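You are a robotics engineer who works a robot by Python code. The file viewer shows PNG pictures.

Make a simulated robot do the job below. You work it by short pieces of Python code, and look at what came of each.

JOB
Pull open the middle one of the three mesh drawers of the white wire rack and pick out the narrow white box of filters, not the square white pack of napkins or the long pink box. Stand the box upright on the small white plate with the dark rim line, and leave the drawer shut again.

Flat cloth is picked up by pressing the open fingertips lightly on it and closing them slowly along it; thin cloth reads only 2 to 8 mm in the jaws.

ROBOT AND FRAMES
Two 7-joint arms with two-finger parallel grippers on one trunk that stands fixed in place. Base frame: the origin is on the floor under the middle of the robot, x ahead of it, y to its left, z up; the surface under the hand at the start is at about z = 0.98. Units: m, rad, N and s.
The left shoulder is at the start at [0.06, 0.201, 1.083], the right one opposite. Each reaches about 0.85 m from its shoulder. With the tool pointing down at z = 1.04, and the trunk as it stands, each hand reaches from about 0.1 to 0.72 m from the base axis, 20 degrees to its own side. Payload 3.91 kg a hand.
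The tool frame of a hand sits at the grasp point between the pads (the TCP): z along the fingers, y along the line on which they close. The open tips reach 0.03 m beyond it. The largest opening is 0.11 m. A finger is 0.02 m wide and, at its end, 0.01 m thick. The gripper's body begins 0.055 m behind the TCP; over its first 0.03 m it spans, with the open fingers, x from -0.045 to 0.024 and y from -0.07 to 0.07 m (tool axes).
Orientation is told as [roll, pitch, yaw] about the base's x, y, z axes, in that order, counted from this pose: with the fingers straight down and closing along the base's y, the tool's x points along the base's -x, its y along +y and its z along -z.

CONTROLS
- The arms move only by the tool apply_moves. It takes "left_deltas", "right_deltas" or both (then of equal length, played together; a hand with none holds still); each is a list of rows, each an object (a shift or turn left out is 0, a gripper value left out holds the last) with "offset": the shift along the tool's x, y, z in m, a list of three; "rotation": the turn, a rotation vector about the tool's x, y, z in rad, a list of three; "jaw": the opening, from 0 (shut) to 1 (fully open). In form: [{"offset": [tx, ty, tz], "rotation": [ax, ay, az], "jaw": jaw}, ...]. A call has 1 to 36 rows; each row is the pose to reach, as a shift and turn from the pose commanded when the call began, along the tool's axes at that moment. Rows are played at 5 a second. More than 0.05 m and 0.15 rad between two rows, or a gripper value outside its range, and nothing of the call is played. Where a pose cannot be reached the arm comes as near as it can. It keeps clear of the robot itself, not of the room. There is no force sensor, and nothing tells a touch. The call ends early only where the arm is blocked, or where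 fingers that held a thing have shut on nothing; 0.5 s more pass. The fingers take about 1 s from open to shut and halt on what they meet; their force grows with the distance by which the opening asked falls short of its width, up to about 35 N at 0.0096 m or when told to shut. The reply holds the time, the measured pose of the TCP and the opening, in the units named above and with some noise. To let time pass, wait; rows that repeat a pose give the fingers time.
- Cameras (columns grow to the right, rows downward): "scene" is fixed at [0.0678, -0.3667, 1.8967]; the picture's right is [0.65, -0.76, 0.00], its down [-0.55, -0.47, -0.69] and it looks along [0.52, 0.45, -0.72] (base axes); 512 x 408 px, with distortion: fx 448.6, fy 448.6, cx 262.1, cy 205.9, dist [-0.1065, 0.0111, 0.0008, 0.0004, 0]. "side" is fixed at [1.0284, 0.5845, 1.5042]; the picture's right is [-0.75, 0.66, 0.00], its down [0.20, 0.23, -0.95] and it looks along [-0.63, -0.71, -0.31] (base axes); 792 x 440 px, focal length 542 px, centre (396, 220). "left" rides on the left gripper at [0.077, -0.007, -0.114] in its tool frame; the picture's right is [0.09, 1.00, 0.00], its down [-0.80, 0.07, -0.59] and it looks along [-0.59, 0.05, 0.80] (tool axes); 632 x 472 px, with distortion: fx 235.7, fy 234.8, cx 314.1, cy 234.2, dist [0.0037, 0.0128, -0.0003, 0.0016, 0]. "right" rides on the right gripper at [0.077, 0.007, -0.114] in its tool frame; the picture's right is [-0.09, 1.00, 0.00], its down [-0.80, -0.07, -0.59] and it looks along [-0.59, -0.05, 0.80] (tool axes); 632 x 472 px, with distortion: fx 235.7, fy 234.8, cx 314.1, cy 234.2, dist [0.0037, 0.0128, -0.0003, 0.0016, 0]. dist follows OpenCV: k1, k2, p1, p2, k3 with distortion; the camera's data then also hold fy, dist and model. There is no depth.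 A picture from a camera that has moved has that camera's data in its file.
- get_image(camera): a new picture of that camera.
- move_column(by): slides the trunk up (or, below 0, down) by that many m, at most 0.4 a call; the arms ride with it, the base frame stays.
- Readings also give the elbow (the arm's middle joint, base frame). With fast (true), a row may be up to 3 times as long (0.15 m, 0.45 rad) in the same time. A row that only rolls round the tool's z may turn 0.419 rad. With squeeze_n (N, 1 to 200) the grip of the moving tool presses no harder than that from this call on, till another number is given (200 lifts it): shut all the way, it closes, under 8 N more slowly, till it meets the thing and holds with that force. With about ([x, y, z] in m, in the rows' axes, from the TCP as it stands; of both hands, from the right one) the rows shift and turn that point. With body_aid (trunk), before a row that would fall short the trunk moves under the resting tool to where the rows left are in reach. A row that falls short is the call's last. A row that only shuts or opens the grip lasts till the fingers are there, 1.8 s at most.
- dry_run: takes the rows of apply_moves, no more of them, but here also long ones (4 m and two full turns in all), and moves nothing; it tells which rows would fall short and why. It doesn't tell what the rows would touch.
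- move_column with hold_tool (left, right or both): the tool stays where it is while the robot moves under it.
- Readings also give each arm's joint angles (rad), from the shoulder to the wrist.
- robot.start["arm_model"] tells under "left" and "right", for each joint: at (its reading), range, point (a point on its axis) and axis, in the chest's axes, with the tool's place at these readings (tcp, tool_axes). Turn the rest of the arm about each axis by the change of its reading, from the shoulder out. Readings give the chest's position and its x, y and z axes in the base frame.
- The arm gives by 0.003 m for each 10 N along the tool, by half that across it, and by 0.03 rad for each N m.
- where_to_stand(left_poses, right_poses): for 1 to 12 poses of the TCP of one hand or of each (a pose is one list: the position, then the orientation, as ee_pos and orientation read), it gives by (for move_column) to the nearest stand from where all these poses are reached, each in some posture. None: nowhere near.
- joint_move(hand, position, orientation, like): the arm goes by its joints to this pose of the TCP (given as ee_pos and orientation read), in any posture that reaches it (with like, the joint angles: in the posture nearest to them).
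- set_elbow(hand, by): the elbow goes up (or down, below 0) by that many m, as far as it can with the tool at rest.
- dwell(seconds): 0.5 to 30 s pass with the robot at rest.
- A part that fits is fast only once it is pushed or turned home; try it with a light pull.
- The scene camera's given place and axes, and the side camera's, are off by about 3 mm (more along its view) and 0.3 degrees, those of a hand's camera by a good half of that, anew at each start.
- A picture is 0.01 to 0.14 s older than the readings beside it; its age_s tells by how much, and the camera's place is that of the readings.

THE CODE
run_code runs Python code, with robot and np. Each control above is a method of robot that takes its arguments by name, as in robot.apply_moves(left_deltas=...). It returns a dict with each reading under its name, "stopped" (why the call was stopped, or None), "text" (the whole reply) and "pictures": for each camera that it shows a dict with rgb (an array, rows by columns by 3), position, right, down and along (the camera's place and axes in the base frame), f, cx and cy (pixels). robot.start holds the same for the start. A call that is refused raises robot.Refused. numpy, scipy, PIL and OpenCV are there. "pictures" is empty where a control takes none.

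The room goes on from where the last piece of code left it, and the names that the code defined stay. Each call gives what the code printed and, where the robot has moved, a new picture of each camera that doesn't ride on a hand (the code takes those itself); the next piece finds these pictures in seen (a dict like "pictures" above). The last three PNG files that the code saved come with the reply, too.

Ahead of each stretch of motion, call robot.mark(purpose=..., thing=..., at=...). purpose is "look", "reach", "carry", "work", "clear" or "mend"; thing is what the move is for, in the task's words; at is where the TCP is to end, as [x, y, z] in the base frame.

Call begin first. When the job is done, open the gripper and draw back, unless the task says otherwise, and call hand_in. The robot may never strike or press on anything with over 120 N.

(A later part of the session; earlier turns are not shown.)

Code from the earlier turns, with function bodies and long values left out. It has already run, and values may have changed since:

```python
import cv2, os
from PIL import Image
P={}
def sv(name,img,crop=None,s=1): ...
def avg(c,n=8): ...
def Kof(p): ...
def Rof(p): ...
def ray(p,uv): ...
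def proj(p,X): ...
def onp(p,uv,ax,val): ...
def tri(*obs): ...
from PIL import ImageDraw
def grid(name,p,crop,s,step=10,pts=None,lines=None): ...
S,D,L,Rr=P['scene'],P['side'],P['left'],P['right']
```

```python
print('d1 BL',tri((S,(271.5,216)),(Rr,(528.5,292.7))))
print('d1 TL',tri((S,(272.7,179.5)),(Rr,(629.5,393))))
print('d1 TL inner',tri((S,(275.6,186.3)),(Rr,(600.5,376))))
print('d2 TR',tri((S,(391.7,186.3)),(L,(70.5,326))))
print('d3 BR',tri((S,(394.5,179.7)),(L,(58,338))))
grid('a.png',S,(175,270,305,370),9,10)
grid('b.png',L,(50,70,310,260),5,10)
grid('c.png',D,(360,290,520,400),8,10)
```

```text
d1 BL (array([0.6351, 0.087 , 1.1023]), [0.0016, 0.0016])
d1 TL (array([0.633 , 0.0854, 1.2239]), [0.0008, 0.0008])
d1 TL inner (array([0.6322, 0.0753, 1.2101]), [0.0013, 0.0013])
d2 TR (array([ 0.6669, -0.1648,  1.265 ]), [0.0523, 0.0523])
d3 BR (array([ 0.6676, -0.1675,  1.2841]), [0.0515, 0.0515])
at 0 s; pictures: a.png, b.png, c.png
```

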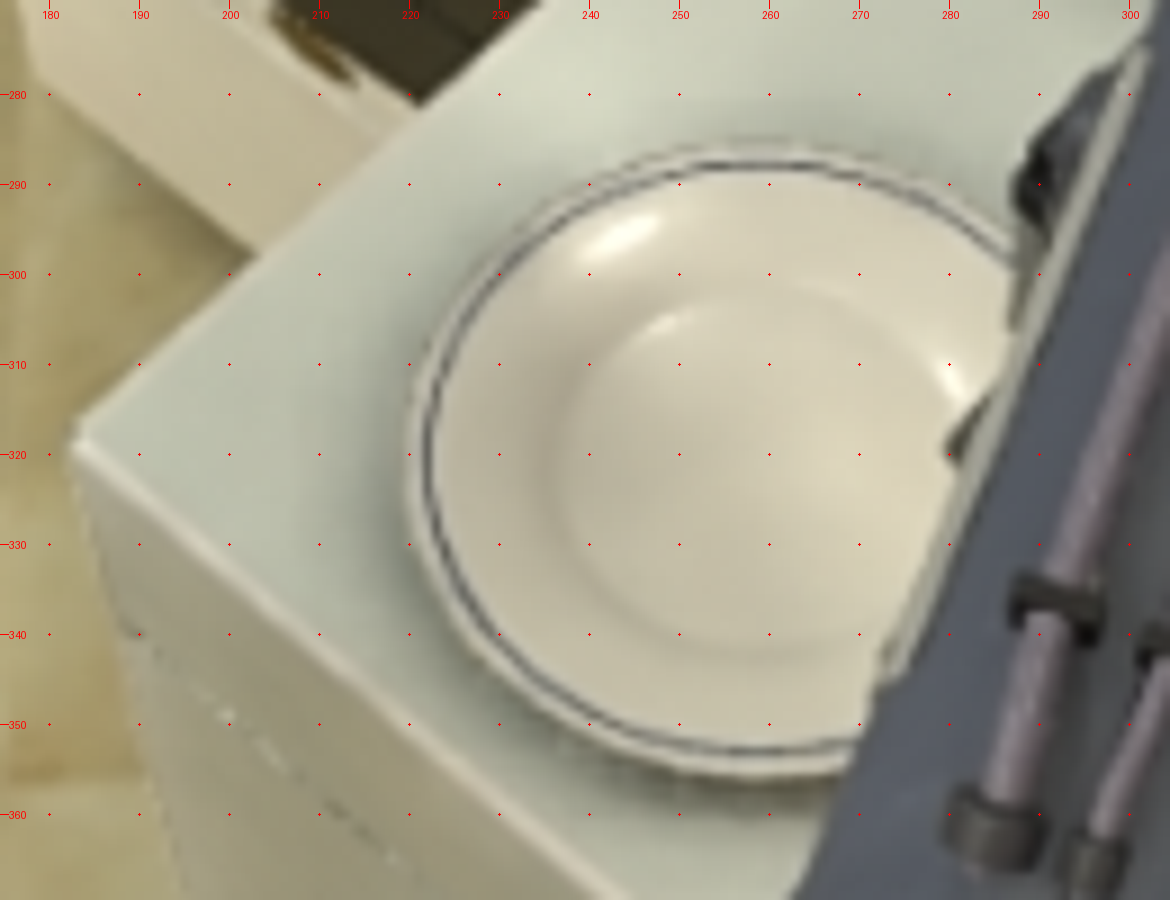

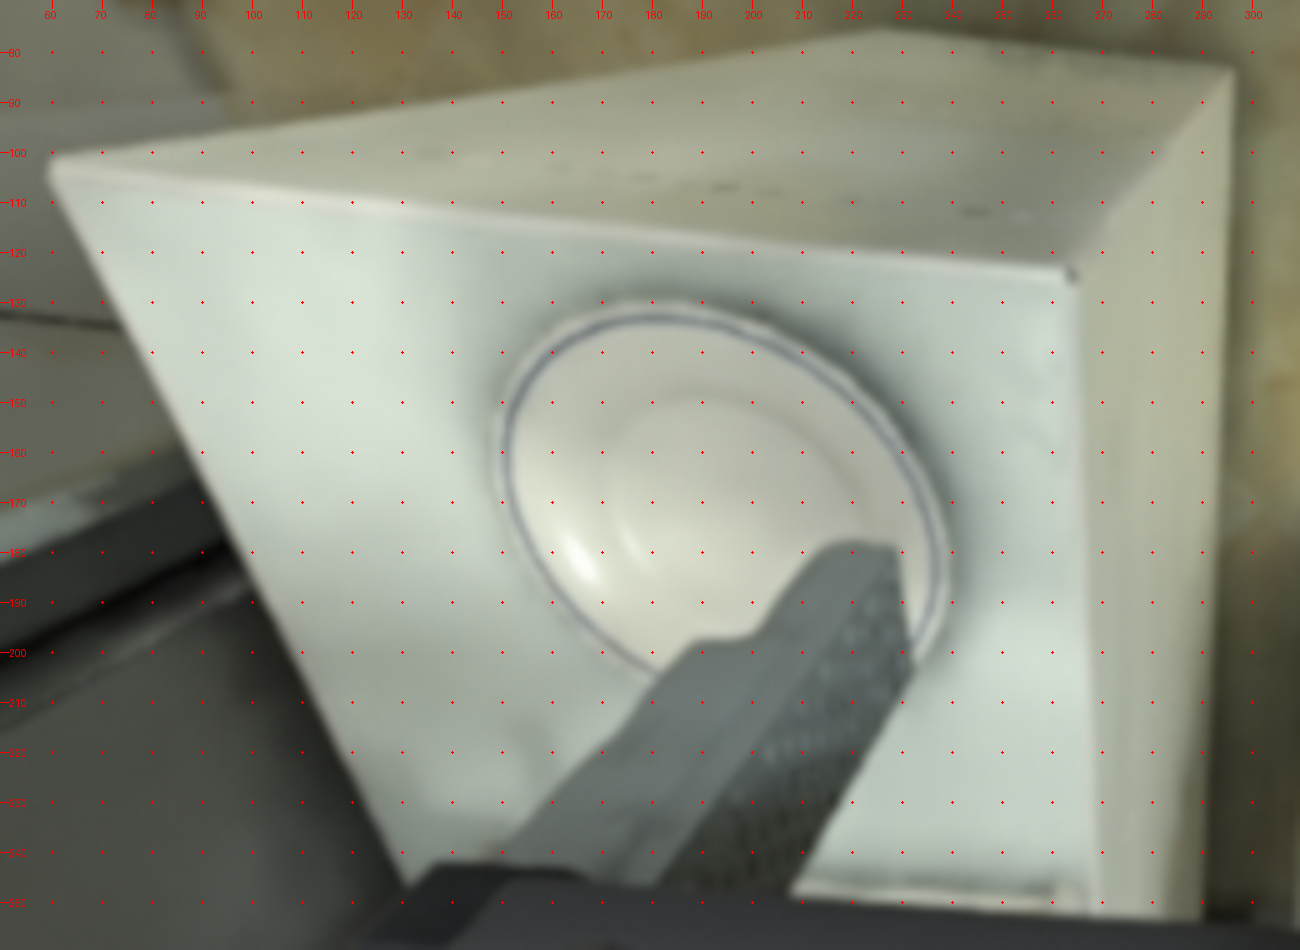

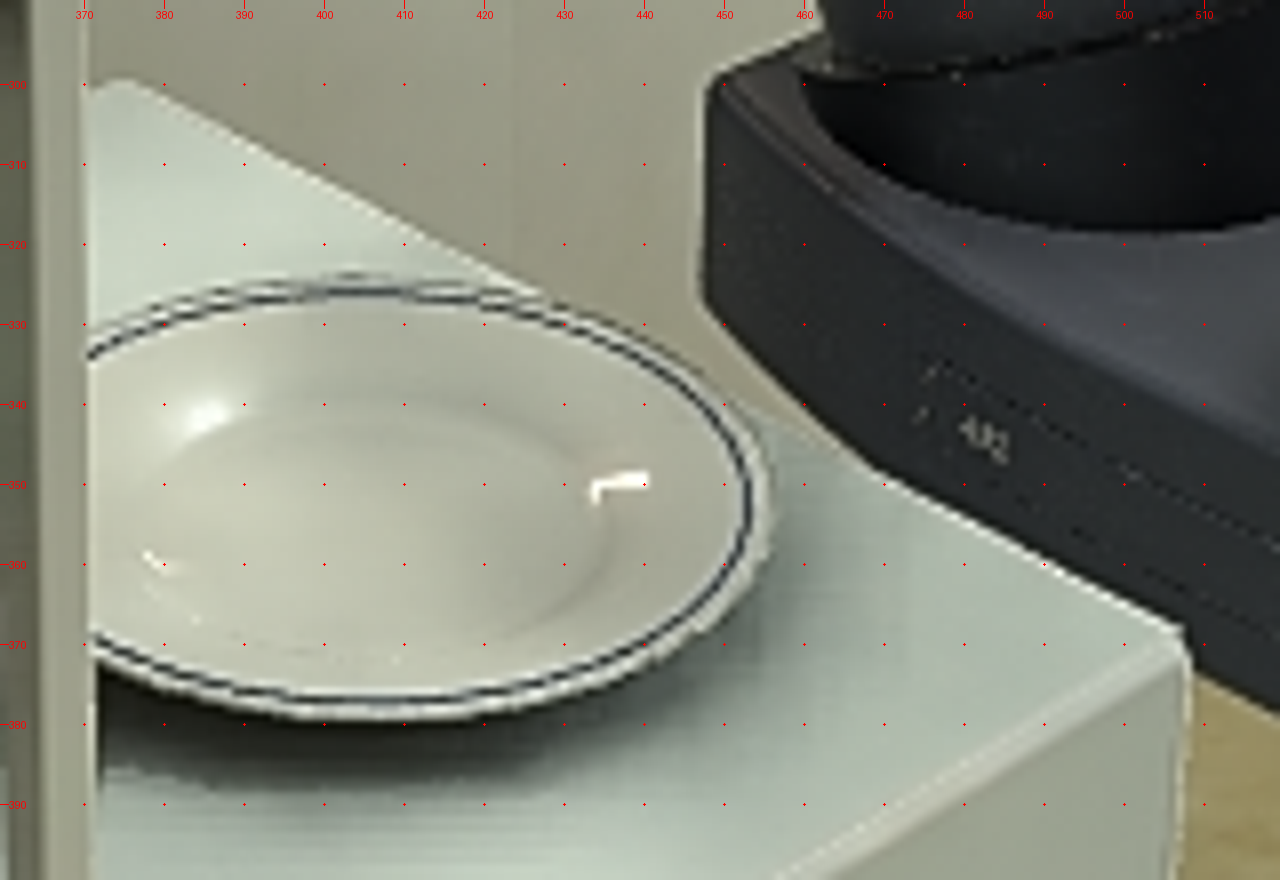

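```python
from scipy.optimize import least_squares
from scipy.spatial.transform import Rotation as Rot
pts={
'tNL':dict(scene=(183.3,318.3),left=(263.7,124.5),right=(593,28),side=(507,369)),
'tNR':dict(left=(60,104),right=(273,71.5),side=(375,299.3)),
'napTFL':dict(scene=(284.8,145.5),side=(341.5,206.5)),
'napBFL':dict(scene=(283,168.8),side=(344,259)),
'napTFR':dict(scene=(329,166.5),side=(293,189.5)),
'green':dict(scene=(280,210),side=(347.5,354)),
'd1BL':dict(scene=(271.5,216),right=(528.5,292.7)),
'd1TL':dict(scene=(272.7,179.5),right=(629.5,393)),
'd1TLi':dict(scene=(275.6,186.3),right=(600.5,376)),
'd1TR':dict(scene=(376,239),left=(70.5,326)),
'd2BR':dict(scene=(378.3,232),left=(58,338)),
}
circ={'scene':[(222,320),(230,299.7),(240,291.7),(258,287.7),(280,293.5),(230,340.3),(240,349),(258,353)],
'left':[(151,160),(160,140),(182,133),(210,141),(230,161),(237.3,182),(160,188.3),(175,201)],
'right':[(377,156),(464,74),(508,118),(400,106.5),(420,88),(500,88),(500,151),(480,176.5),(440,199.5),(380,176)],
'side':[(380,330),(405,326),(430,330),(453,352),(440,369.8),(406,377),(380,372.8)]}
inner={'scene':[(237,322),(260,342.5),(250,341),(262,301.5),(275,306),(241,310)],
'left':[(190,148.3),(170.5,165),(210,157.5),(220,170),(176,153)],
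'right':[(450,102),(476,130),(400,140),(420,112.5),(460,166)],
'side':[(405,341),(435.5,354),(420,369),(405,371.3),(390,343)]}
names=list(pts); cams=['scene','side','left','right']
def adj(p,d):
    q=dict(p); R=Rot.from_rotvec(d[3:]); q['position']=p['position']+d[:3]
    for k in ['right','down','along']: q[k]=R.apply(p[k])
    return q
def res(x):
    C={c:adj(P[c],x[6*i:6*i+6]) for i,c in enumerate(cams)}; r=[]
    for i,c in enumerate(cams):
        k=1 if i<2 else .6
        r+=list(x[6*i:6*i+3]/(.003*k))+list(x[6*i+3:6*i+6]/(.004*k))
    for j,n in enumerate(names):
        for c,uv in pts[n].items(): r+=list((proj(C[c],x[30+3*j:33+3*j])[0]-uv)/.7)
    for cc,z,rad,sg in [(circ,x[26],x[27],.0008),(inner,x[28],x[29],.002)]:
        for c in cc:
            for uv in cc[c]: r.append((np.linalg.norm(onp(C[c],uv,2,z)[:2]-x[24:26])-rad)/sg)
    return r
x0=np.r_[np.zeros(24),.45,0,1,.08,.985,.05,np.concatenate([tri(*[(P[c],uv) for c,uv in pts[n].items()])[0] for n in names])]
so=least_squares(res,x0); x=so.x
np.set_printoptions(precision=4,suppress=True)
print(so.cost,x[:24].reshape(4,6)); print('plate',x[24:30])
for j,n in enumerate(names): print(n,x[30+3*j:33+3*j])
ADJ={c:x[6*i:6*i+6].copy() for i,c in enumerate(cams)}
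C={c:adj(P[c],ADJ[c]) for c in cams}
S,D,L,Rr=[C[c] for c in cams]
xf=0.635
for n,uv in dict(d2TL=(274.5,126.5),d2TR=(391.7,186.3),d2BL=(272.7,172),d2BR=(378.3,232),d3BL=(274.5,118.5),d3BR=(394.5,179.7),d3TR=(410.5,121),hL=(310.5,148.5),hR=(345.7,167)).items(): print(n,onp(S,uv,0,xf))
for xx in [.6,.605,.61,.615]: print(xx,onp(S,(309,156.3),0,xx),onp(S,(336,170.5),0,xx))
for xx in [.65,.66,.67]: print('filt',xx,[onp(S,uv,0,xx) for uv in [(357.7,184.5),(377.7,194.8),(353,207.5),(372,217.5)]])
for z in [1.33,1.34,1.345,1.35]: print('top',z,[onp(D,uv,2,z) for uv in [(187,179.7),(198.5,184.5),(267.3,173.3),(254.5,168.5)]])
```

```text
28.182939137709873 [[-0.0002 -0.0011  0.0011 -0.0003 -0.002  -0.0015]
 [-0.0024  0.0015 -0.0004 -0.0019  0.0006 -0.0009]
 [ 0.0012 -0.0001 -0.0007  0.0004  0.001  -0.0002]
 [-0.0002  0.      0.0004  0.0016  0.0006 -0.0002]]
plate [ 0.4542 -0.0307  0.9944  0.0839  0.9829  0.0519]
tNL [0.3477 0.1094 0.976 ]
tNR [ 0.3484 -0.2435  0.9776]
napTFL [0.6535 0.0683 1.3178]
napBFL [0.655  0.0718 1.2505]
napTFR [ 0.6565 -0.0387  1.3191]
green [0.6563 0.075  1.1168]
d1BL [0.6368 0.0869 1.1027]
d1TL [0.6343 0.0856 1.2245]
d1TLi [0.634  0.0755 1.2105]
d1TR [ 0.6362 -0.177   1.2238]
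d2BR [ 0.636  -0.1777  1.2448]
d2TL [0.635  0.0831 1.3687]
d2TR [ 0.635  -0.1784  1.3682]
d2BL [0.635  0.0848 1.247 ]
d2BR [ 0.635  -0.1779  1.2467]
d3BL [0.635  0.0836 1.3876]
d3BR [ 0.635  -0.1799  1.3847]
d3TR [ 0.635  -0.1791  1.5053]
hL [ 0.635  -0.0057  1.3598]
hR [ 0.635  -0.0853  1.3588]
0.6 [ 0.6    -0.0264  1.3741] [ 0.6    -0.0853  1.3739]
0.605 [ 0.605  -0.0232  1.3691] [ 0.605  -0.0826  1.3689]
0.61 [ 0.61   -0.02    1.3642] [ 0.61  -0.08   1.364]
0.615 [ 0.615  -0.0168  1.3593] [ 0.615  -0.0773  1.3591]
filt 0.65 [array([ 0.65  , -0.1089,  1.3186]), array([ 0.65  , -0.1522,  1.3193]), array([ 0.65  , -0.1092,  1.256 ]), array([ 0.65  , -0.1527,  1.2575])]
filt 0.66 [array([ 0.66  , -0.1044,  1.3087]), array([ 0.66  , -0.1485,  1.3094]), array([ 0.66  , -0.1048,  1.2449]), array([ 0.66  , -0.149 ,  1.2465])]
filt 0.67 [array([ 0.67  , -0.1   ,  1.2987]), array([ 0.67  , -0.1448,  1.2994]), array([ 0.67  , -0.1003,  1.2339]), array([ 0.67  , -0.1453,  1.2355])]
top 1.33 [array([ 0.7582, -0.1449,  1.33  ]), array([ 0.7574, -0.1079,  1.33  ]), array([ 0.6567, -0.1067,  1.33  ]), array([ 0.655 , -0.1483,  1.33  ])]
top 1.34 [array([ 0.7736, -0.1029,  1.34  ]), array([ 0.7729, -0.068 ,  1.34  ]), array([ 0.678 , -0.0668,  1.34  ]), array([ 0.6763, -0.1061,  1.34  ])]
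top 1.345 [array([ 0.7813, -0.0819,  1.345 ]), array([ 0.7806, -0.048 ,  1.345 ]), array([ 0.6886, -0.0469,  1.345 ]), array([ 0.687 , -0.0849,  1.345 ])]
top 1.35 [array([ 0.789 , -0.0608,  1.35  ]), array([ 0.7883, -0.0281,  1.35  ]), array([ 0.6992, -0.027 ,  1.35  ]), array([ 0.6977, -0.0638,  1.35  ])]
at 0 s; pictures: none, as the robot has not moved
```

```python
print('magnet',tri((S,(437,384)),(Rr,(28,282))))
print('pink',[onp(S,uv,0,.655) for uv in [(331.5,176),(352.5,187),(328,193),(348.5,203.5)]])
print('pink back',onp(D,(144,273),2,1.25), [onp(D,uv,2,1.30) for uv in [(124.5,224),(138.5,234)]])
print('drawer back bottom', onp(D,(97,343),2,1.248))
for xx in [.48,.5,.52]: print('fridge edge',xx,onp(S,(490,0),0,xx),onp(S,(420,200),0,xx),onp(S,(360,365),0,xx),onp(Rr,(279,135),0,xx))
def boxl(c,R,lo,hi):
    import itertools
    V=[np.array(c)+R@np.array(v) for v in itertools.product(*zip(lo,hi))]
    return [[V[i],V[j]] for i in range(8) for j in range(i) if bin(i^j).count('1')==1]
R0=np.diag([-1.,1,-1])
tl=np.array(robot.start['left_ee_pos']);tr=np.array(robot.start['right_ee_pos'])
ln=[]
for t in (tl,tr): ln+=boxl(t,R0,(-.045,-.07,-.085),(.024,.07,-.055))
grid('a.png',D,(510,0,740,220),5,20,lines=ln,pts=[tl,tl+R0@[.077,-.007,-.114],tl+R0@[0,0,-.205]])
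grid('b.png',D,(350,50,510,240),6,20,lines=ln,pts=[tr,tr+R0@[.077,.007,-.114],tr+R0@[0,0,-.205]])
grid('c.png',S,(0,50,180,240),6,20,lines=ln,pts=[tl,tl+R0@[.077,-.007,-.114],tl+R0@[0,0,-.205]])
```

```text
magnet (array([ 0.4513, -0.4028,  1.2116]), [0.0009, 0.0009])
pink [array([ 0.655 , -0.0481,  1.3006]), array([ 0.655 , -0.0971,  1.3011]), array([ 0.655, -0.046,  1.252]), array([ 0.655 , -0.0957,  1.2543])]
pink back [ 0.8561 -0.0506  1.25  ] [array([ 0.8574, -0.0954,  1.3   ]), array([ 0.8568, -0.0458,  1.3   ])]
drawer back bottom [0.9399 0.0819 1.248 ]
fridge edge 0.48 [ 0.48   -0.271   1.7584] [ 0.48   -0.2691  1.5143] [ 0.48   -0.2722  1.0511] [ 0.48   -0.2915  0.7174]
fridge edge 0.5 [ 0.5    -0.2663  1.7517] [ 0.5    -0.2644  1.4957] [ 0.5    -0.2675  1.01  ] [ 0.5    -0.3056  0.6293]
fridge edge 0.52 [ 0.52   -0.2616  1.7449] [ 0.52   -0.2596  1.4771] [ 0.52   -0.2629  0.969 ] [ 0.52   -0.3198  0.5412]
at 0 s; pictures: a.png, b.png, c.png
```

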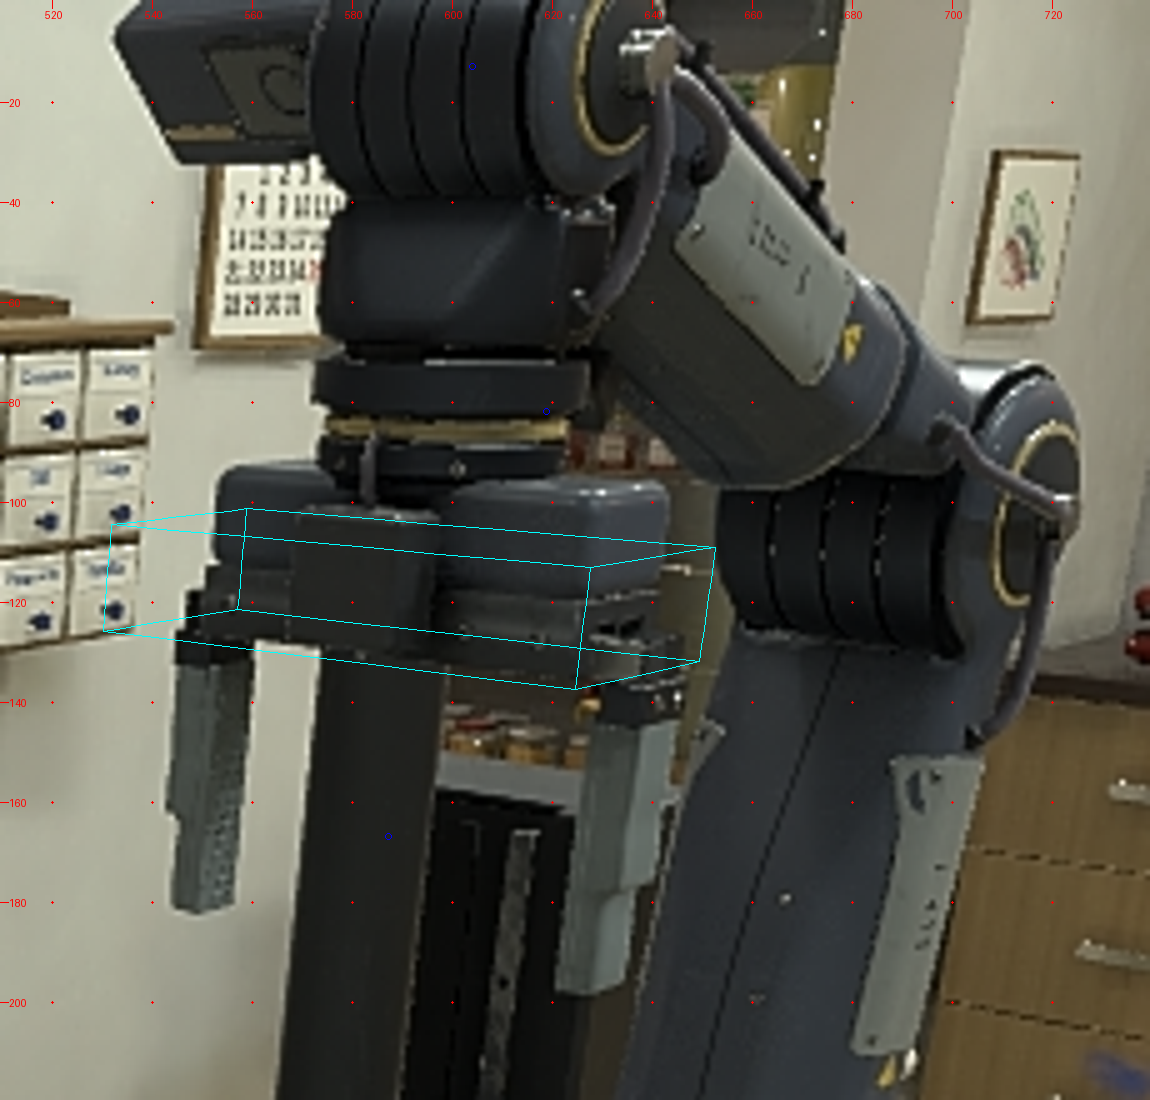

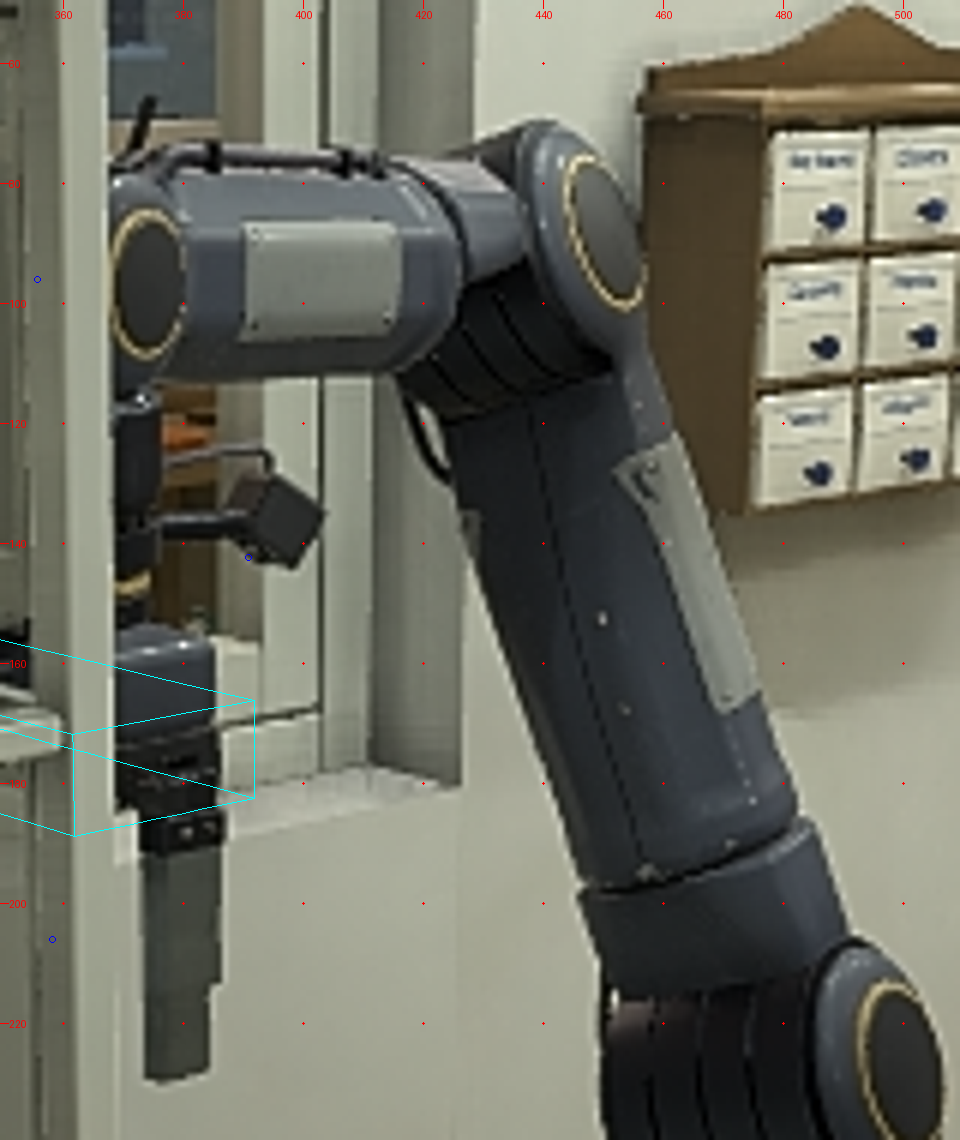

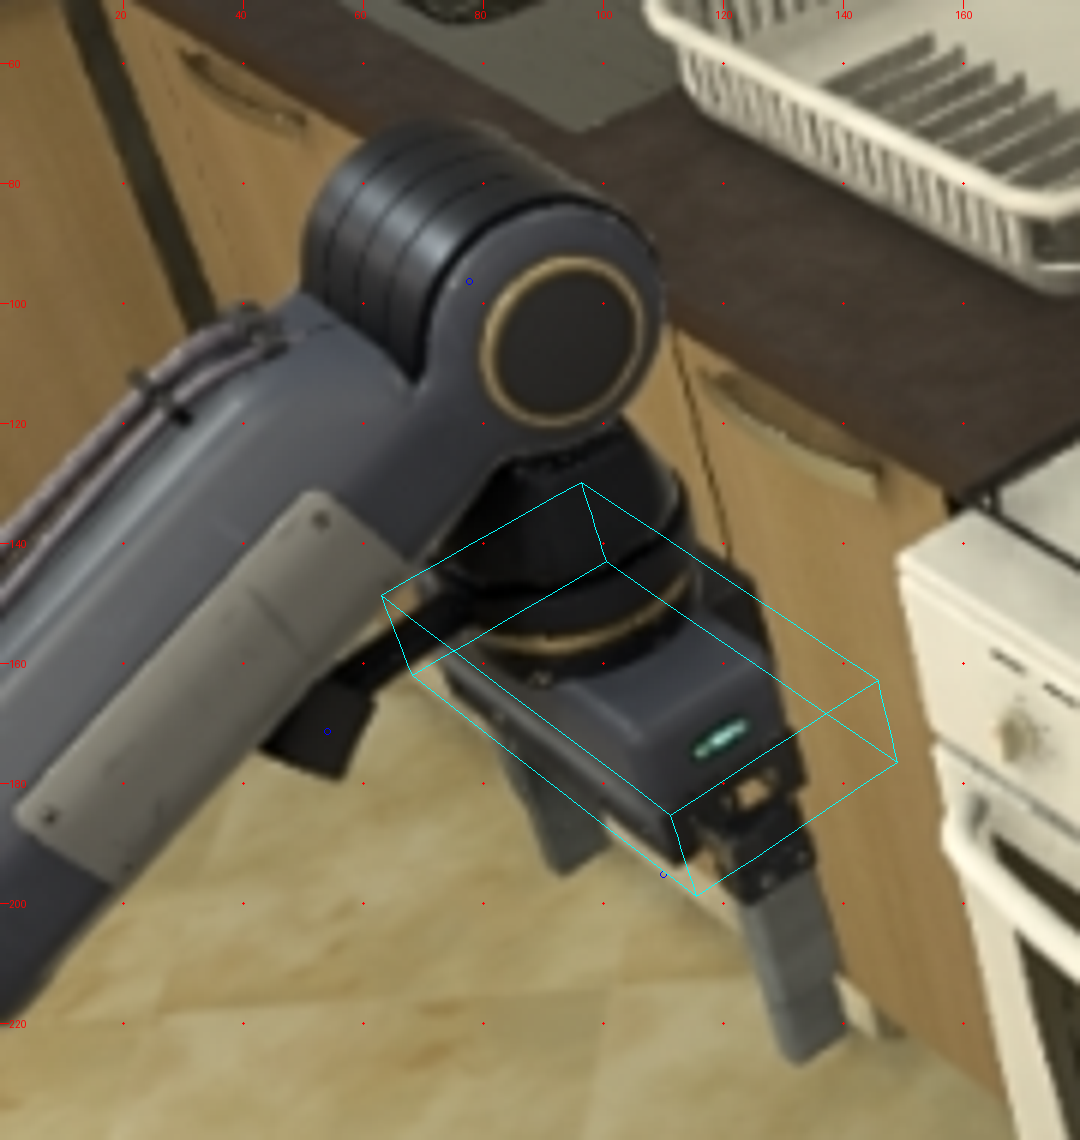

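```python
from scipy.spatial import cKDTree
from scipy.spatial.transform import Slerp
def Rrpy(o): return Rot.from_euler('xyz',o).as_matrix()@R0
def rpy(R): return Rot.from_matrix(R@R0.T).as_euler('xyz')
def RL(a,sg=-1):
    a=np.radians(a); z=np.array([np.cos(a),-np.sin(a),0]); y=np.array([0,0,sg*1.]); return np.c_[np.cross(y,z),y,z]
def RR(t,yaw): return Rrpy([0,-np.radians(t),np.radians(yaw)])
def bpts(lo,hi,h=.006):
    g=np.stack(np.meshgrid(*[np.linspace(a,b,max(2,int((b-a)/h)+1)) for a,b in zip(lo,hi)],indexing='ij'),-1).reshape(-1,3)
    return g[(np.isclose(g,lo)|np.isclose(g,hi)).any(1)]
def sph(c,r,n=800):
    i=np.arange(n)+.5; ph=np.arccos(1-2*i/n); th=np.pi*(1+5**.5)*i
    return np.array(c)+r*np.c_[np.cos(th)*np.sin(ph),np.sin(th)*np.sin(ph),np.cos(ph)]
def handpts(w):
    cyl=np.array([[.036*np.cos(a),.036*np.sin(a),z] for a in np.linspace(0,6.28,36) for z in np.linspace(-.2,-.095,18)])
    return np.vstack([bpts((-.01,w/2,-.055),(.01,w/2+.013,.03)),bpts((-.01,-w/2-.013,-.055),(.01,-w/2,.03)),bpts((-.024,-.063,-.095),(.024,.063,-.055)),bpts((-.045,-.022,-.095),(-.024,.022,-.055)),bpts((.065,-.03,-.148),(.11,.03,-.102)),cyl,sph((0,0,-.205),.052)])
def W(p,R,q): return np.array(p)+q@R.T
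def dist(A,B): return cKDTree(A).query(B)[0].min()
def drawer(d): return np.vstack([bpts((.635-d,-.178,1.246),(.645-d,.085,1.368)),bpts((.61-d,-.09,1.355),(.635-d,-.002,1.363)),bpts((.635-d,-.178,1.246),(.7,-.168,1.366))])
for a in (45,52,60):
  for t,yw in ((22,0),(22,25),(25,35)):
    Rp=RR(t,yw); pp=np.array([.454,-.031,1.085])-.006*np.array([np.cos(np.radians(yw)),np.sin(np.radians(yw)),0])
    B=W(pp,Rp,handpts(.05)); out=[]
    for d in (.17,.12,.08,.04):
        Rl=RL(a); pl=np.array([.614-d,-.036,1.359])-.016*Rl[:,2]
        out.append((round(dist(W(pl,Rl,handpts(.007)),B),3),round(dist(drawer(d),B),3)))
    print(a,t,yw,np.array(out).tolist())
def pose(p,R): return [float(v) for v in list(p)+list(rpy(R))]
Rl=RL(52)
print(robot.where_to_stand(left_poses=[pose((.604,-.024,1.359),Rl),pose((.434,-.024,1.359),Rl),pose((.434,-.024,1.359),Rl)],right_poses=[pose((.53,-.127,1.335),RR(22,0)),pose((.52,-.127,1.475),RR(22,0)),pose((.45,-.033,1.07),RR(22,25))])['text'])
print(rpy(Rl))
```

```text
45 22 0 [[0.002, 0.04], [0.009, 0.083], [0.003, 0.115], [0.01, 0.152]]
45 22 25 [[0.015, 0.034], [0.027, 0.076], [0.013, 0.107], [0.021, 0.143]]
45 25 35 [[0.033, 0.035], [0.039, 0.077], [0.028, 0.107], [0.035, 0.141]]
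52 22 0 [[0.002, 0.04], [0.014, 0.083], [0.006, 0.115], [0.02, 0.152]]
52 22 25 [[0.022, 0.034], [0.037, 0.076], [0.026, 0.107], [0.033, 0.143]]
52 25 35 [[0.041, 0.035], [0.051, 0.077], [0.042, 0.107], [0.049, 0.141]]
60 22 0 [[0.003, 0.04], [0.023, 0.083], [0.018, 0.115], [0.032, 0.152]]
60 22 25 [[0.031, 0.034], [0.049, 0.076], [0.042, 0.107], [0.051, 0.143]]
60 25 35 [[0.049, 0.035], [0.065, 0.077], [0.06, 0.107], [0.067, 0.141]]
by: None
[-1.5708  0.      0.6632]
at 0 s; pictures: scene, side
```

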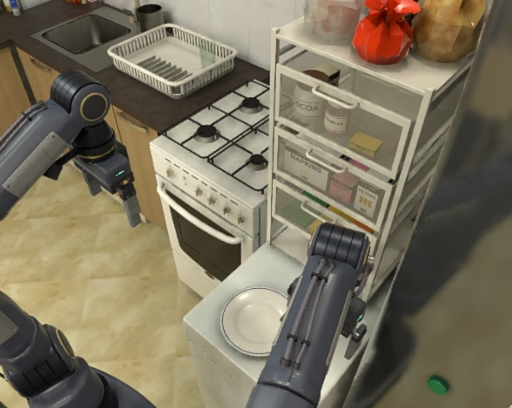

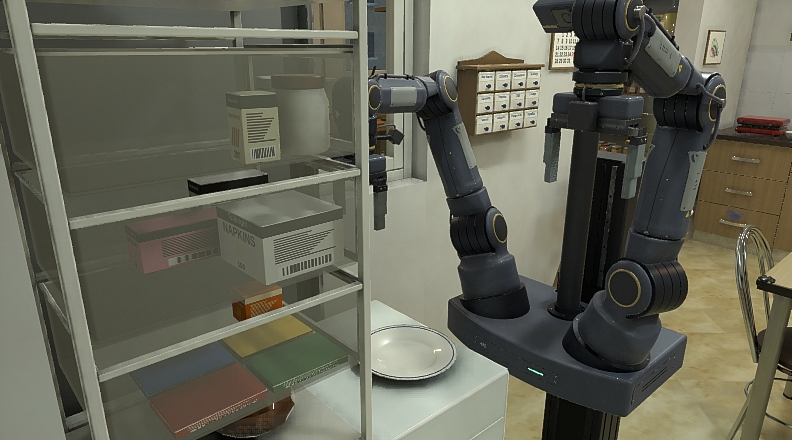

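```python
for p in [(.604,-.024,1.359),(.434,-.024,1.359)]: print('L',p,robot.where_to_stand(left_poses=[pose(p,Rl)])['text'])
for p,t,yw in [((.53,-.127,1.335),22,0),((.52,-.127,1.475),22,0),((.50,-.127,1.465),22,0),((.52,-.127,1.465),30,0),((.50,-.127,1.465),30,0),((.5,-.127,1.465),40,0),((.52,-.127,1.42),22,0),((.48,-.127,1.42),25,0),((.45,-.033,1.07),22,25)]:
    print('R',p,t,robot.where_to_stand(right_poses=[pose(p,RR(t,yw))])['text'], np.linalg.norm(np.array(p)-.205*RR(t,yw)[:,2]-[.06,-.201,1.083]).round(3),np.linalg.norm(np.array(p)-.205*RR(t,yw)[:,2]-[.06,-.201,1.143]).round(3))
```

```text
L (0.604, -0.024, 1.359) by: 0.0
L (0.434, -0.024, 1.359) by: 0.0
R (0.53, -0.127, 1.335) 22 by: 0.0 0.596 0.553
R (0.52, -0.127, 1.475) 22 by: None 0.701 0.652
R (0.5, -0.127, 1.465) 22 by: None 0.682 0.632
R (0.52, -0.127, 1.465) 30 by: None 0.668 0.619
R (0.5, -0.127, 1.465) 30 by: None 0.658 0.607
R (0.5, -0.127, 1.465) 40 by: None 0.625 0.574
R (0.52, -0.127, 1.42) 22 by: None 0.656 0.609
R (0.48, -0.127, 1.42) 25 by: None 0.624 0.575
R (0.45, -0.033, 1.07) 22 by: 0.0 0.39 0.367
at 0 s; pictures: scene, side
```

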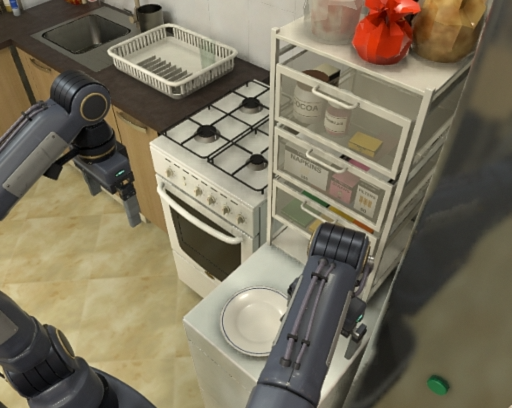

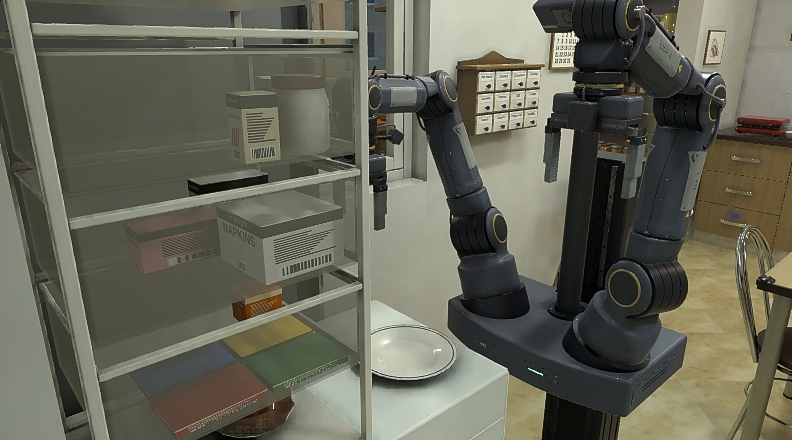

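```python
AM=robot.start['arm_model']; CH=np.array(robot.start['chest position']); CA=np.array(robot.start['chest axes']).T
def fk(h,q,dz=0):
    m=AM[h]; R=np.eye(3); t=np.zeros(3); ps=[];ax=[]
    for i in range(7):
        p=np.array(m['point'][i]);a=np.array(m['axis'][i]);a=a/np.linalg.norm(a)
        ps.append(R@p+t);ax.append(R@a)
        Ri=Rot.from_rotvec(a*(q[i]-m['at'][i])).as_matrix(); t=R@(p-Ri@p)+t; R=R@Ri
    c=CH+[0,0,dz]
    return CA@(R@np.array(m['tcp'])+t)+c, CA@R@np.array(m['tool_axes']).T, np.array(ps)@CA.T+c, np.array(ax)@CA.T
def ik(h,q,p,R,dz=0):
    q=np.array(q,float); rg=np.array(AM[h]['range'])
    for it in range(60):
        pp,Rq,ps,ax=fk(h,q,dz); e=np.r_[p-pp,.2*Rot.from_matrix(R@Rq.T).as_rotvec()]
        if np.linalg.norm(e)<1e-4: break
        J=np.vstack([np.cross(ax,pp-ps).T,.2*ax.T]); dq=J.T@np.linalg.solve(J@J.T+1e-4*np.eye(6),e)
        b=(q+dq>rg[:,1]-.02)|(q+dq<rg[:,0]+.02)
        if b.any(): J[:,b]=0; dq=J.T@np.linalg.solve(J@J.T+1e-4*np.eye(6),e)
        q=np.clip(q+dq,rg[:,0]+.02,rg[:,1]-.02)
    return q,np.linalg.norm(e),ps
from scipy.interpolate import PchipInterpolator
def path(way,step=.03,astep=.11,n=None,ease=True):
    # way: list of (p,R,jaw); smooth path
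    ps=np.array([w[0] for w in way],float); rv=np.array([Rot.from_matrix(way[0][1].T@w[1]).as_rotvec() for w in way]); js=np.array([w[2] for w in way],float)
    seg=np.maximum(np.linalg.norm(np.diff(ps,axis=0),axis=1)/step,np.linalg.norm(np.diff(rv,axis=0),axis=1)/astep); s=np.r_[0,np.cumsum(seg)]
    f=PchipInterpolator(s,np.c_[ps,rv,js])
    if n is None: n=int(np.ceil(s[-1]))+(2 if ease else 0)
    v=np.ones(n)
    if ease and n>=4: v[0]=v[-1]=.35; v[1]=v[-2]=.7
    u=np.cumsum(v)/v.sum()*s[-1]
    return [(r[:3],way[0][1]@Rot.from_rotvec(r[3:6]).as_matrix(),float(np.clip(r[6],0,1))) for r in f(np.minimum(u,s[-1]))]
def rows(cur,ps): return [dict(offset=[float(v) for v in cur[1].T@(p-cur[0])],rotation=[float(v) for v in Rot.from_matrix(cur[1].T@R).as_rotvec()],jaw=j) for p,R,j in ps]
CUR={h:(np.array(robot.start[h+'_ee_pos']),R0.copy(),1.) for h in ('left','right')}
Q={h:np.array(robot.start[h+'_joint angles']) for h in CUR}
def sim(h,ps,dz,q=None,every=3):
    q=Q[h] if q is None else q
    for i,(p,R,j) in enumerate(ps):
        q,e,pt=ik(h,q,p,R,dz)
        if i%every==0 or i==len(ps)-1 or e>.001: print(h[0],i,p.round(3),q.round(2),round(e,4),'elb',pt[3].round(2))
    return q
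up=np.array([0,0,.06])
wl=[(CUR['left'][0]+up,R0,1),((.574,.014,1.359),Rl,.3),((.604,-.024,1.359),Rl,.3),((.424,-.024,1.359),Rl,.3)]
sim('left',path(wl),.06)
wr=[(CUR['right'][0]+up,R0,1),((.47,-.14,1.42),RR(25,0),.55),((.52,-.127,1.40),RR(25,0),.55),((.52,-.127,1.335),RR(25,0),.55),((.52,-.127,1.47),RR(25,0),.55),((.38,-.15,1.47),RR(25,0),.55),((.38,-.15,1.2),RR(25,10),.55),((.45,-.033,1.1),RR(25,35),.55),((.45,-.033,1.07),RR(25,35),.55)]
sim('right',path(wr),.06,every=2)
print(robot.dry_run(left_deltas=rows(wl[0],path(wl)))['text'])
print(robot.dry_run(right_deltas=rows(wr[0],path(wr,step=.035)))['text'])
```

```text
l 0 [0.324 0.2   1.399] [ 1.3  -0.31  1.36  1.24  0.01  1.96  0.07] 0.0 elb [0.03 0.22 1.48]
l 3 [0.365 0.187 1.386] [ 1.1  -0.24  1.03  1.39  0.38  1.66  0.16] 0.0 elb [0.02 0.25 1.48]
l 6 [0.414 0.158 1.375] [ 1.03 -0.21  0.89  1.6   0.76  1.31  0.08] 0.0 elb [0.02 0.26 1.47]
l 9 [0.464 0.118 1.366] [ 0.97 -0.07  0.98  1.76  1.04  0.93 -0.05] 0.0 elb [0.05 0.3  1.47]
l 12 [0.515 0.071 1.361] [ 0.81  0.24  1.12  1.78  1.17  0.49 -0.25] 0.0001 elb [0.12 0.37 1.43]
l 15 [0.568 0.02  1.359] [ 0.55  0.53  1.11  1.66  1.19  0.21 -0.4 ] 0.0 elb [0.21 0.39 1.38]
l 18 [ 0.6   -0.024  1.359] [ 0.33  0.64  0.99  1.52  1.13  0.14 -0.37] 0.0 elb [0.25 0.36 1.38]
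l 21 [ 0.533 -0.024  1.359] [ 0.59  0.72  1.44  1.77  1.14 -0.14 -0.5 ] 0.0 elb [0.25 0.4  1.34]
l 24 [ 0.424 -0.024  1.359] [ 0.78  0.75  1.83  2.09  1.02 -0.45 -0.31] 0.0 elb [0.23 0.44 1.32]
r 0 [ 0.421 -0.197  1.292] [-0.25  0.18  0.11  1.39 -0.36  1.65  0.34] 0.0 elb [ 0.12 -0.3   1.46]
r 2 [ 0.428 -0.176  1.362] [-0.35  0.16  0.17  1.25 -0.45  1.67  0.41] 0.0 elb [ 0.11 -0.3   1.46]
r 4 [ 0.448 -0.154  1.409] [-0.42  0.2   0.2   1.11 -0.55  1.67  0.45] 0.0 elb [ 0.12 -0.29  1.46]
r 6 [ 0.479 -0.136  1.419] [-0.45  0.3   0.21  0.98 -0.59  1.66  0.45] 0.0 elb [ 0.15 -0.27  1.46]
r 8 [ 0.52  -0.127  1.386] [-0.41  0.39  0.2   0.98 -0.59  1.57  0.44] 0.0 elb [ 0.18 -0.26  1.45]
r 10 [ 0.52  -0.127  1.337] [-0.36  0.34  0.19  1.19 -0.58  1.4   0.49] 0.0 elb [ 0.17 -0.27  1.46]
r 12 [ 0.52  -0.127  1.403] [-0.43  0.41  0.2   0.89 -0.6   1.63  0.42] 0.0001 elb [ 0.18 -0.25  1.45]
r 14 [ 0.52  -0.127  1.469] [-0.53  0.59  0.19  0.39 -0.68  1.92  0.28] 0.0 elb [ 0.22 -0.21  1.44]
r 16 [ 0.479 -0.134  1.47 ] [-0.53  0.42  0.21  0.66 -0.65  1.86  0.37] 0.0 elb [ 0.18 -0.24  1.46]
r 18 [ 0.399 -0.147  1.47 ] [-0.56  0.17  0.23  0.98 -0.61  1.85  0.49] 0.0 elb [ 0.11 -0.29  1.47]
r 20 [ 0.38  -0.15   1.464] [-0.56  0.11  0.24  1.06 -0.59  1.84  0.51] 0.0001 elb [ 0.09 -0.3   1.46]
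r 22 [ 0.38 -0.15  1.42] [-0.51  0.03  0.21  1.28 -0.54  1.68  0.53] 0.0 elb [ 0.07 -0.31  1.46]
r 24 [ 0.38  -0.15   1.348] [-0.47 -0.06  0.17  1.58 -0.5   1.44  0.53] 0.0 elb [ 0.04 -0.32  1.46]
r 26 [ 0.38  -0.15   1.269] [-0.43 -0.09  0.12  1.85 -0.49  1.19  0.51] 0.0 elb [ 0.03 -0.33  1.45]
r 28 [ 0.38  -0.15   1.206] [-0.4  -0.08  0.07  2.03 -0.51  0.97  0.47] 0.0 elb [ 0.04 -0.33  1.46]
r 30 [ 0.395 -0.125  1.169] [-0.39  0.03  0.05  2.07 -0.51  0.81  0.39] 0.0 elb [ 0.07 -0.31  1.46]
r 32 [ 0.43  -0.066  1.138] [-0.4   0.24  0.08  1.98 -0.48  0.69  0.25] 0.0 elb [ 0.14 -0.28  1.46]
r 34 [ 0.45  -0.033  1.101] [-0.39  0.4   0.09  1.94 -0.51  0.58  0.19] 0.0 elb [ 0.18 -0.26  1.45]
r 36 [ 0.45  -0.033  1.07 ] [-0.4   0.46  0.05  1.98 -0.56  0.48  0.24] 0.0 elb [ 0.2  -0.25  1.45]
every row is in reach
every row is in reach
at 0 s; pictures: scene, side
```

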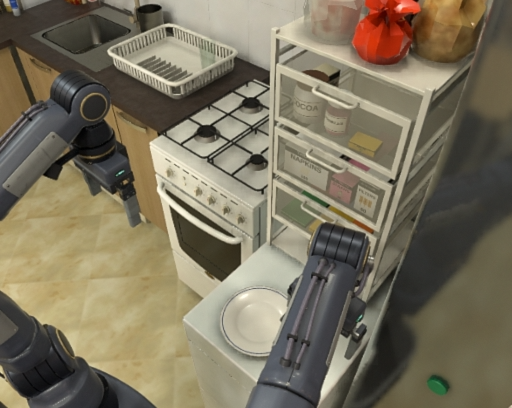

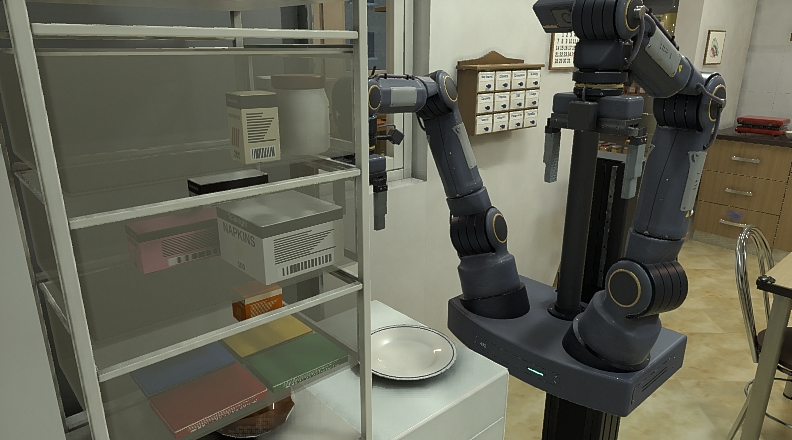

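```python
def upd(r):
    global LAST
    LAST=r
    for h in Q:
        if h+'_joint angles' in r: Q[h]=np.array(r[h+'_joint angles'])
    print(r['text']); print('stopped:',r['stopped'])
def go(left=None,right=None,**kw):
    a={}
    if left: a['left_deltas']=rows(CUR['left'],left)
    if right: a['right_deltas']=rows(CUR['right'],right)
    r=robot.apply_moves(**a,**kw)
    if left: CUR['left']=left[-1]
    if right: CUR['right']=right[-1]
    upd(r); return r
preL=np.array([.604,-.024,1.359])-.05*Rl[:,2]
robot.mark(purpose='reach',thing='middle mesh drawer handle',at=preL.tolist())
r=robot.move_column(by=.06); upd(r)
dz=r['chest position'][2]-CH[2]
for h in CUR: CUR[h]=((CUR[h][0]+[0,0,dz]+np.array(r[h+'_ee_pos']))/2,R0.copy(),1.)
pl=path([CUR['left'],(preL,Rl,.33)],n=16)
pr=path([CUR['right'],((.44,-.155,1.37),RR(13,0),.75),((.49,-.13,1.425),RR(25,0),.56)],n=16)
t=robot.dry_run(left_deltas=rows(CUR['left'],pl),right_deltas=rows(CUR['right'],pr))['text']; print(t)
if t.startswith('every') and r['stopped'] is None and dz>.05:
    go(pl,pr)
    P1={c:avg(c,4) for c in cams}
    sv('a.png',P1['left'],None,2); sv('b.png',P1['right'],None,2)
```

```text
t: 1.3
left_ee_pos: [0.3182, 0.2011, 1.4014]
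left_orientation: [0.001, 0.001, 0.001]
left_grip_width: 0.1099
left_joint angles: [1.304, -0.326, 1.374, 1.241, -0.033, 1.988, 0.042]
left_elbow: [0.0328, 0.2131, 1.4828]
right_ee_pos: [0.4205, -0.2022, 1.2733]
right_orientation: [-0.001, 0.002, 0.0]
right_grip_width: 0.1101
right_joint angles: [-0.227, 0.197, 0.101, 1.422, -0.351, 1.637, 0.325]
right_elbow: [0.1217, -0.3007, 1.4614]
trunk travel left (down, up): [-0.587, 0.003]
chest position: [0.0024, 0.0007, 1.1426]
chest axes: [[1.0, 0.0, -0.0012], [0.0, 1.0, 0.0002], [0.0012, -0.0002, 1.0]]
stopped: None
every row is in reach
t: 6.2
left_ee_pos: [0.5726, 0.0156, 1.3585]
left_orientation: [-1.57, 0.001, 0.668]
left_grip_width: 0.0354
left_joint angles: [2.08, -0.578, 1.97, 1.656, 1.972, 1.044, -0.403]
left_elbow: [0.1532, 0.1451, 1.4619]
right_ee_pos: [0.4873, -0.1289, 1.4258]
right_orientation: [0.001, -0.436, -0.003]
right_grip_width: 0.062
right_joint angles: [-0.476, 0.34, 0.194, 0.916, -0.597, 1.691, 0.443]
right_elbow: [0.1655, -0.2613, 1.4596]
left joints allow a turn about the tool's z of: [3.142, -3.491]
right joints allow a turn about the tool's z of: [2.618, -3.491]
trunk travel left (down, up): [-0.587, 0.003]
chest position: [0.0029, 0.0007, 1.1429]
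chest axes: [[1.0, 0.0, -0.0016], [0.0, 1.0, 0.0002], [0.0016, -0.0002, 1.0]]
stopped: None
at 6 s; pictures: scene, side, a.png, b.png
```

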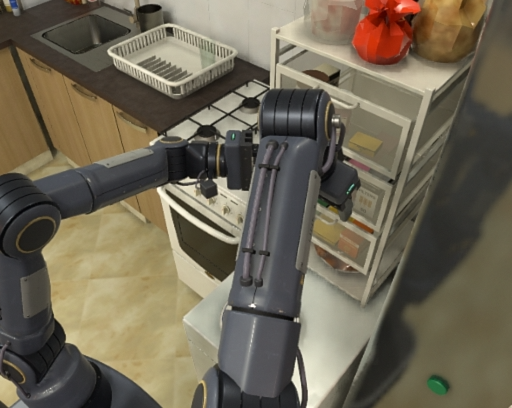

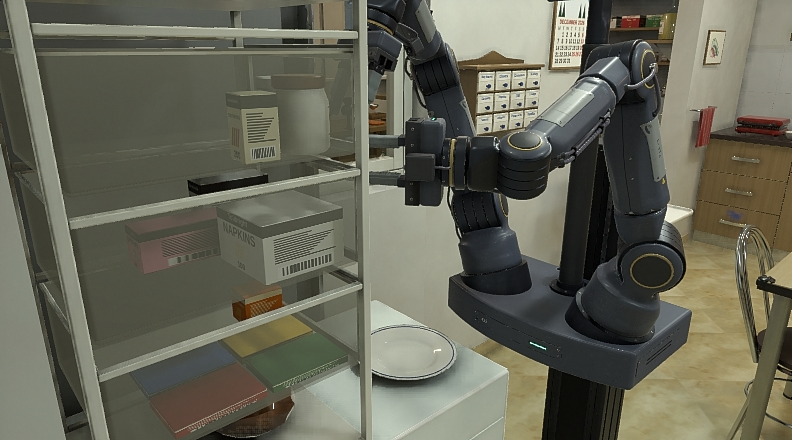

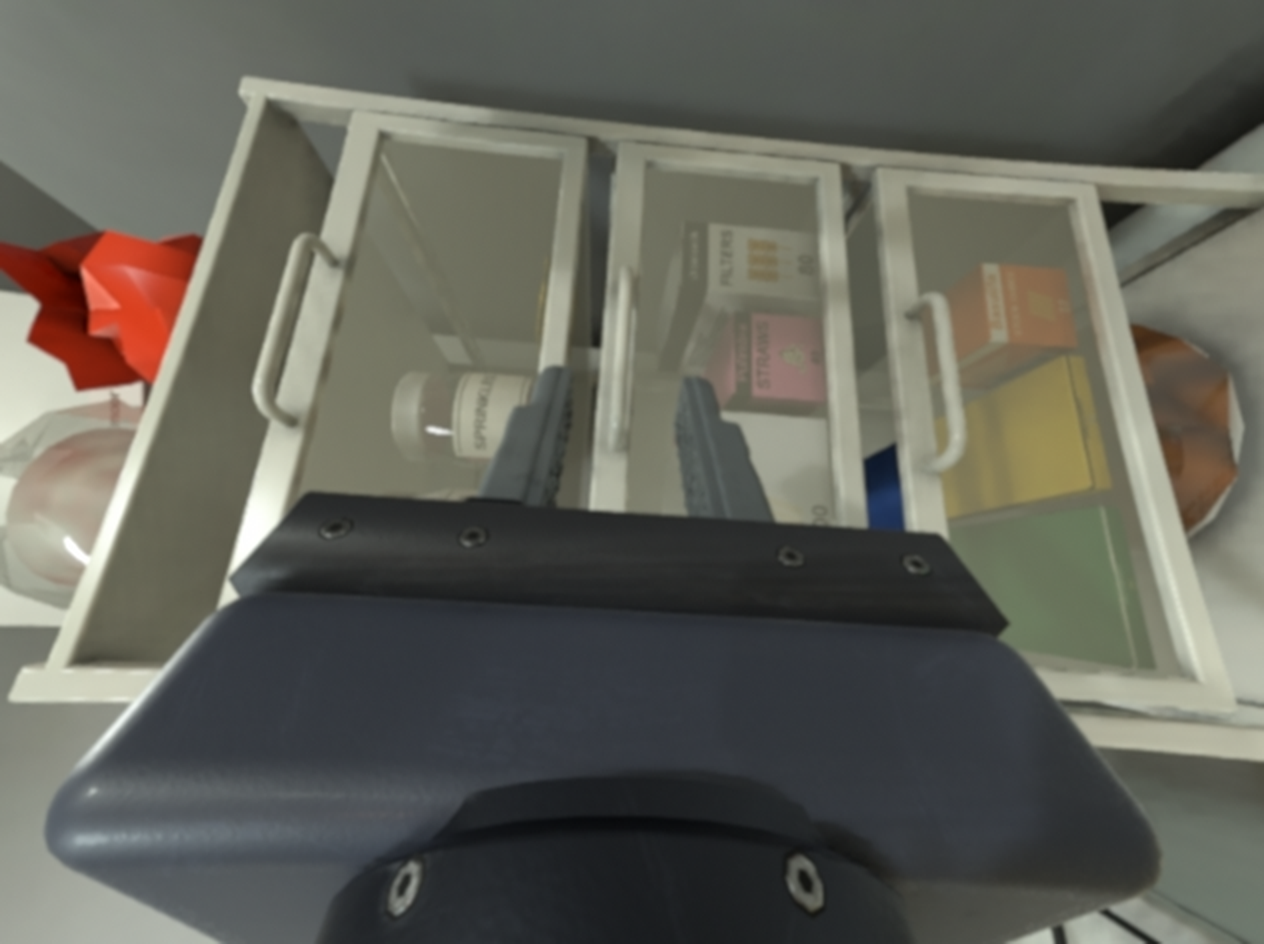

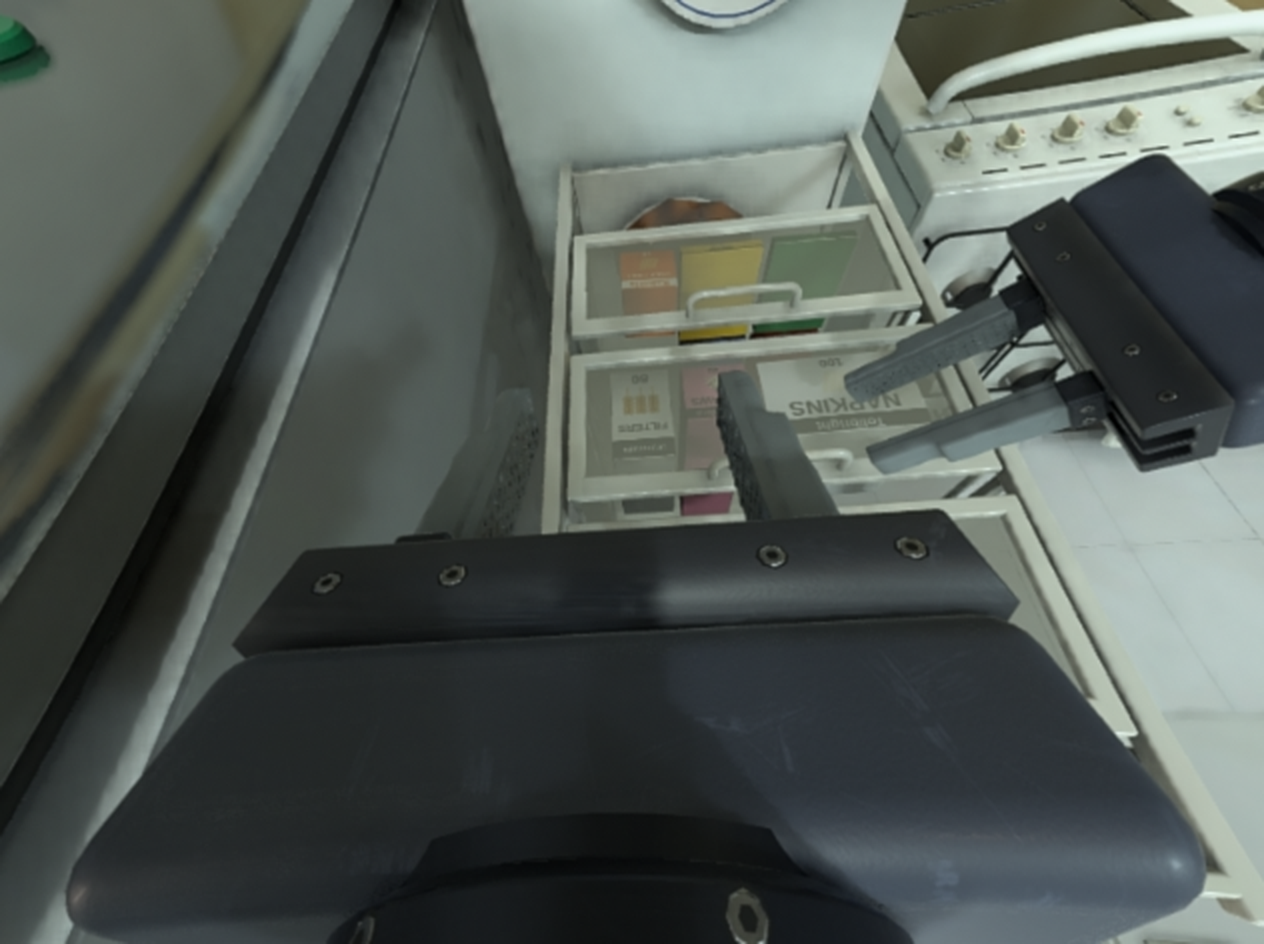

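```python
L1,R1=P1['left'],P1['right']
hl=[[(.635,-.006,1.359),(.614,-.006,1.359),(.614,-.086,1.359),(.635,-.086,1.359)],[(.635,.085,1.246),(.635,.085,1.368),(.635,-.178,1.368),(.635,-.178,1.246),(.635,.085,1.246)]]
grid('a.png',L1,(270,50,500,260),5.5,10,lines=hl)
grid('b.png',R1,(270,90,520,280),5.5,10,lines=hl)
grid('c.png',L1,(100,30,300,250),5.5,10)
```

```text
at 6 s; pictures: a.png, b.png, c.png
```

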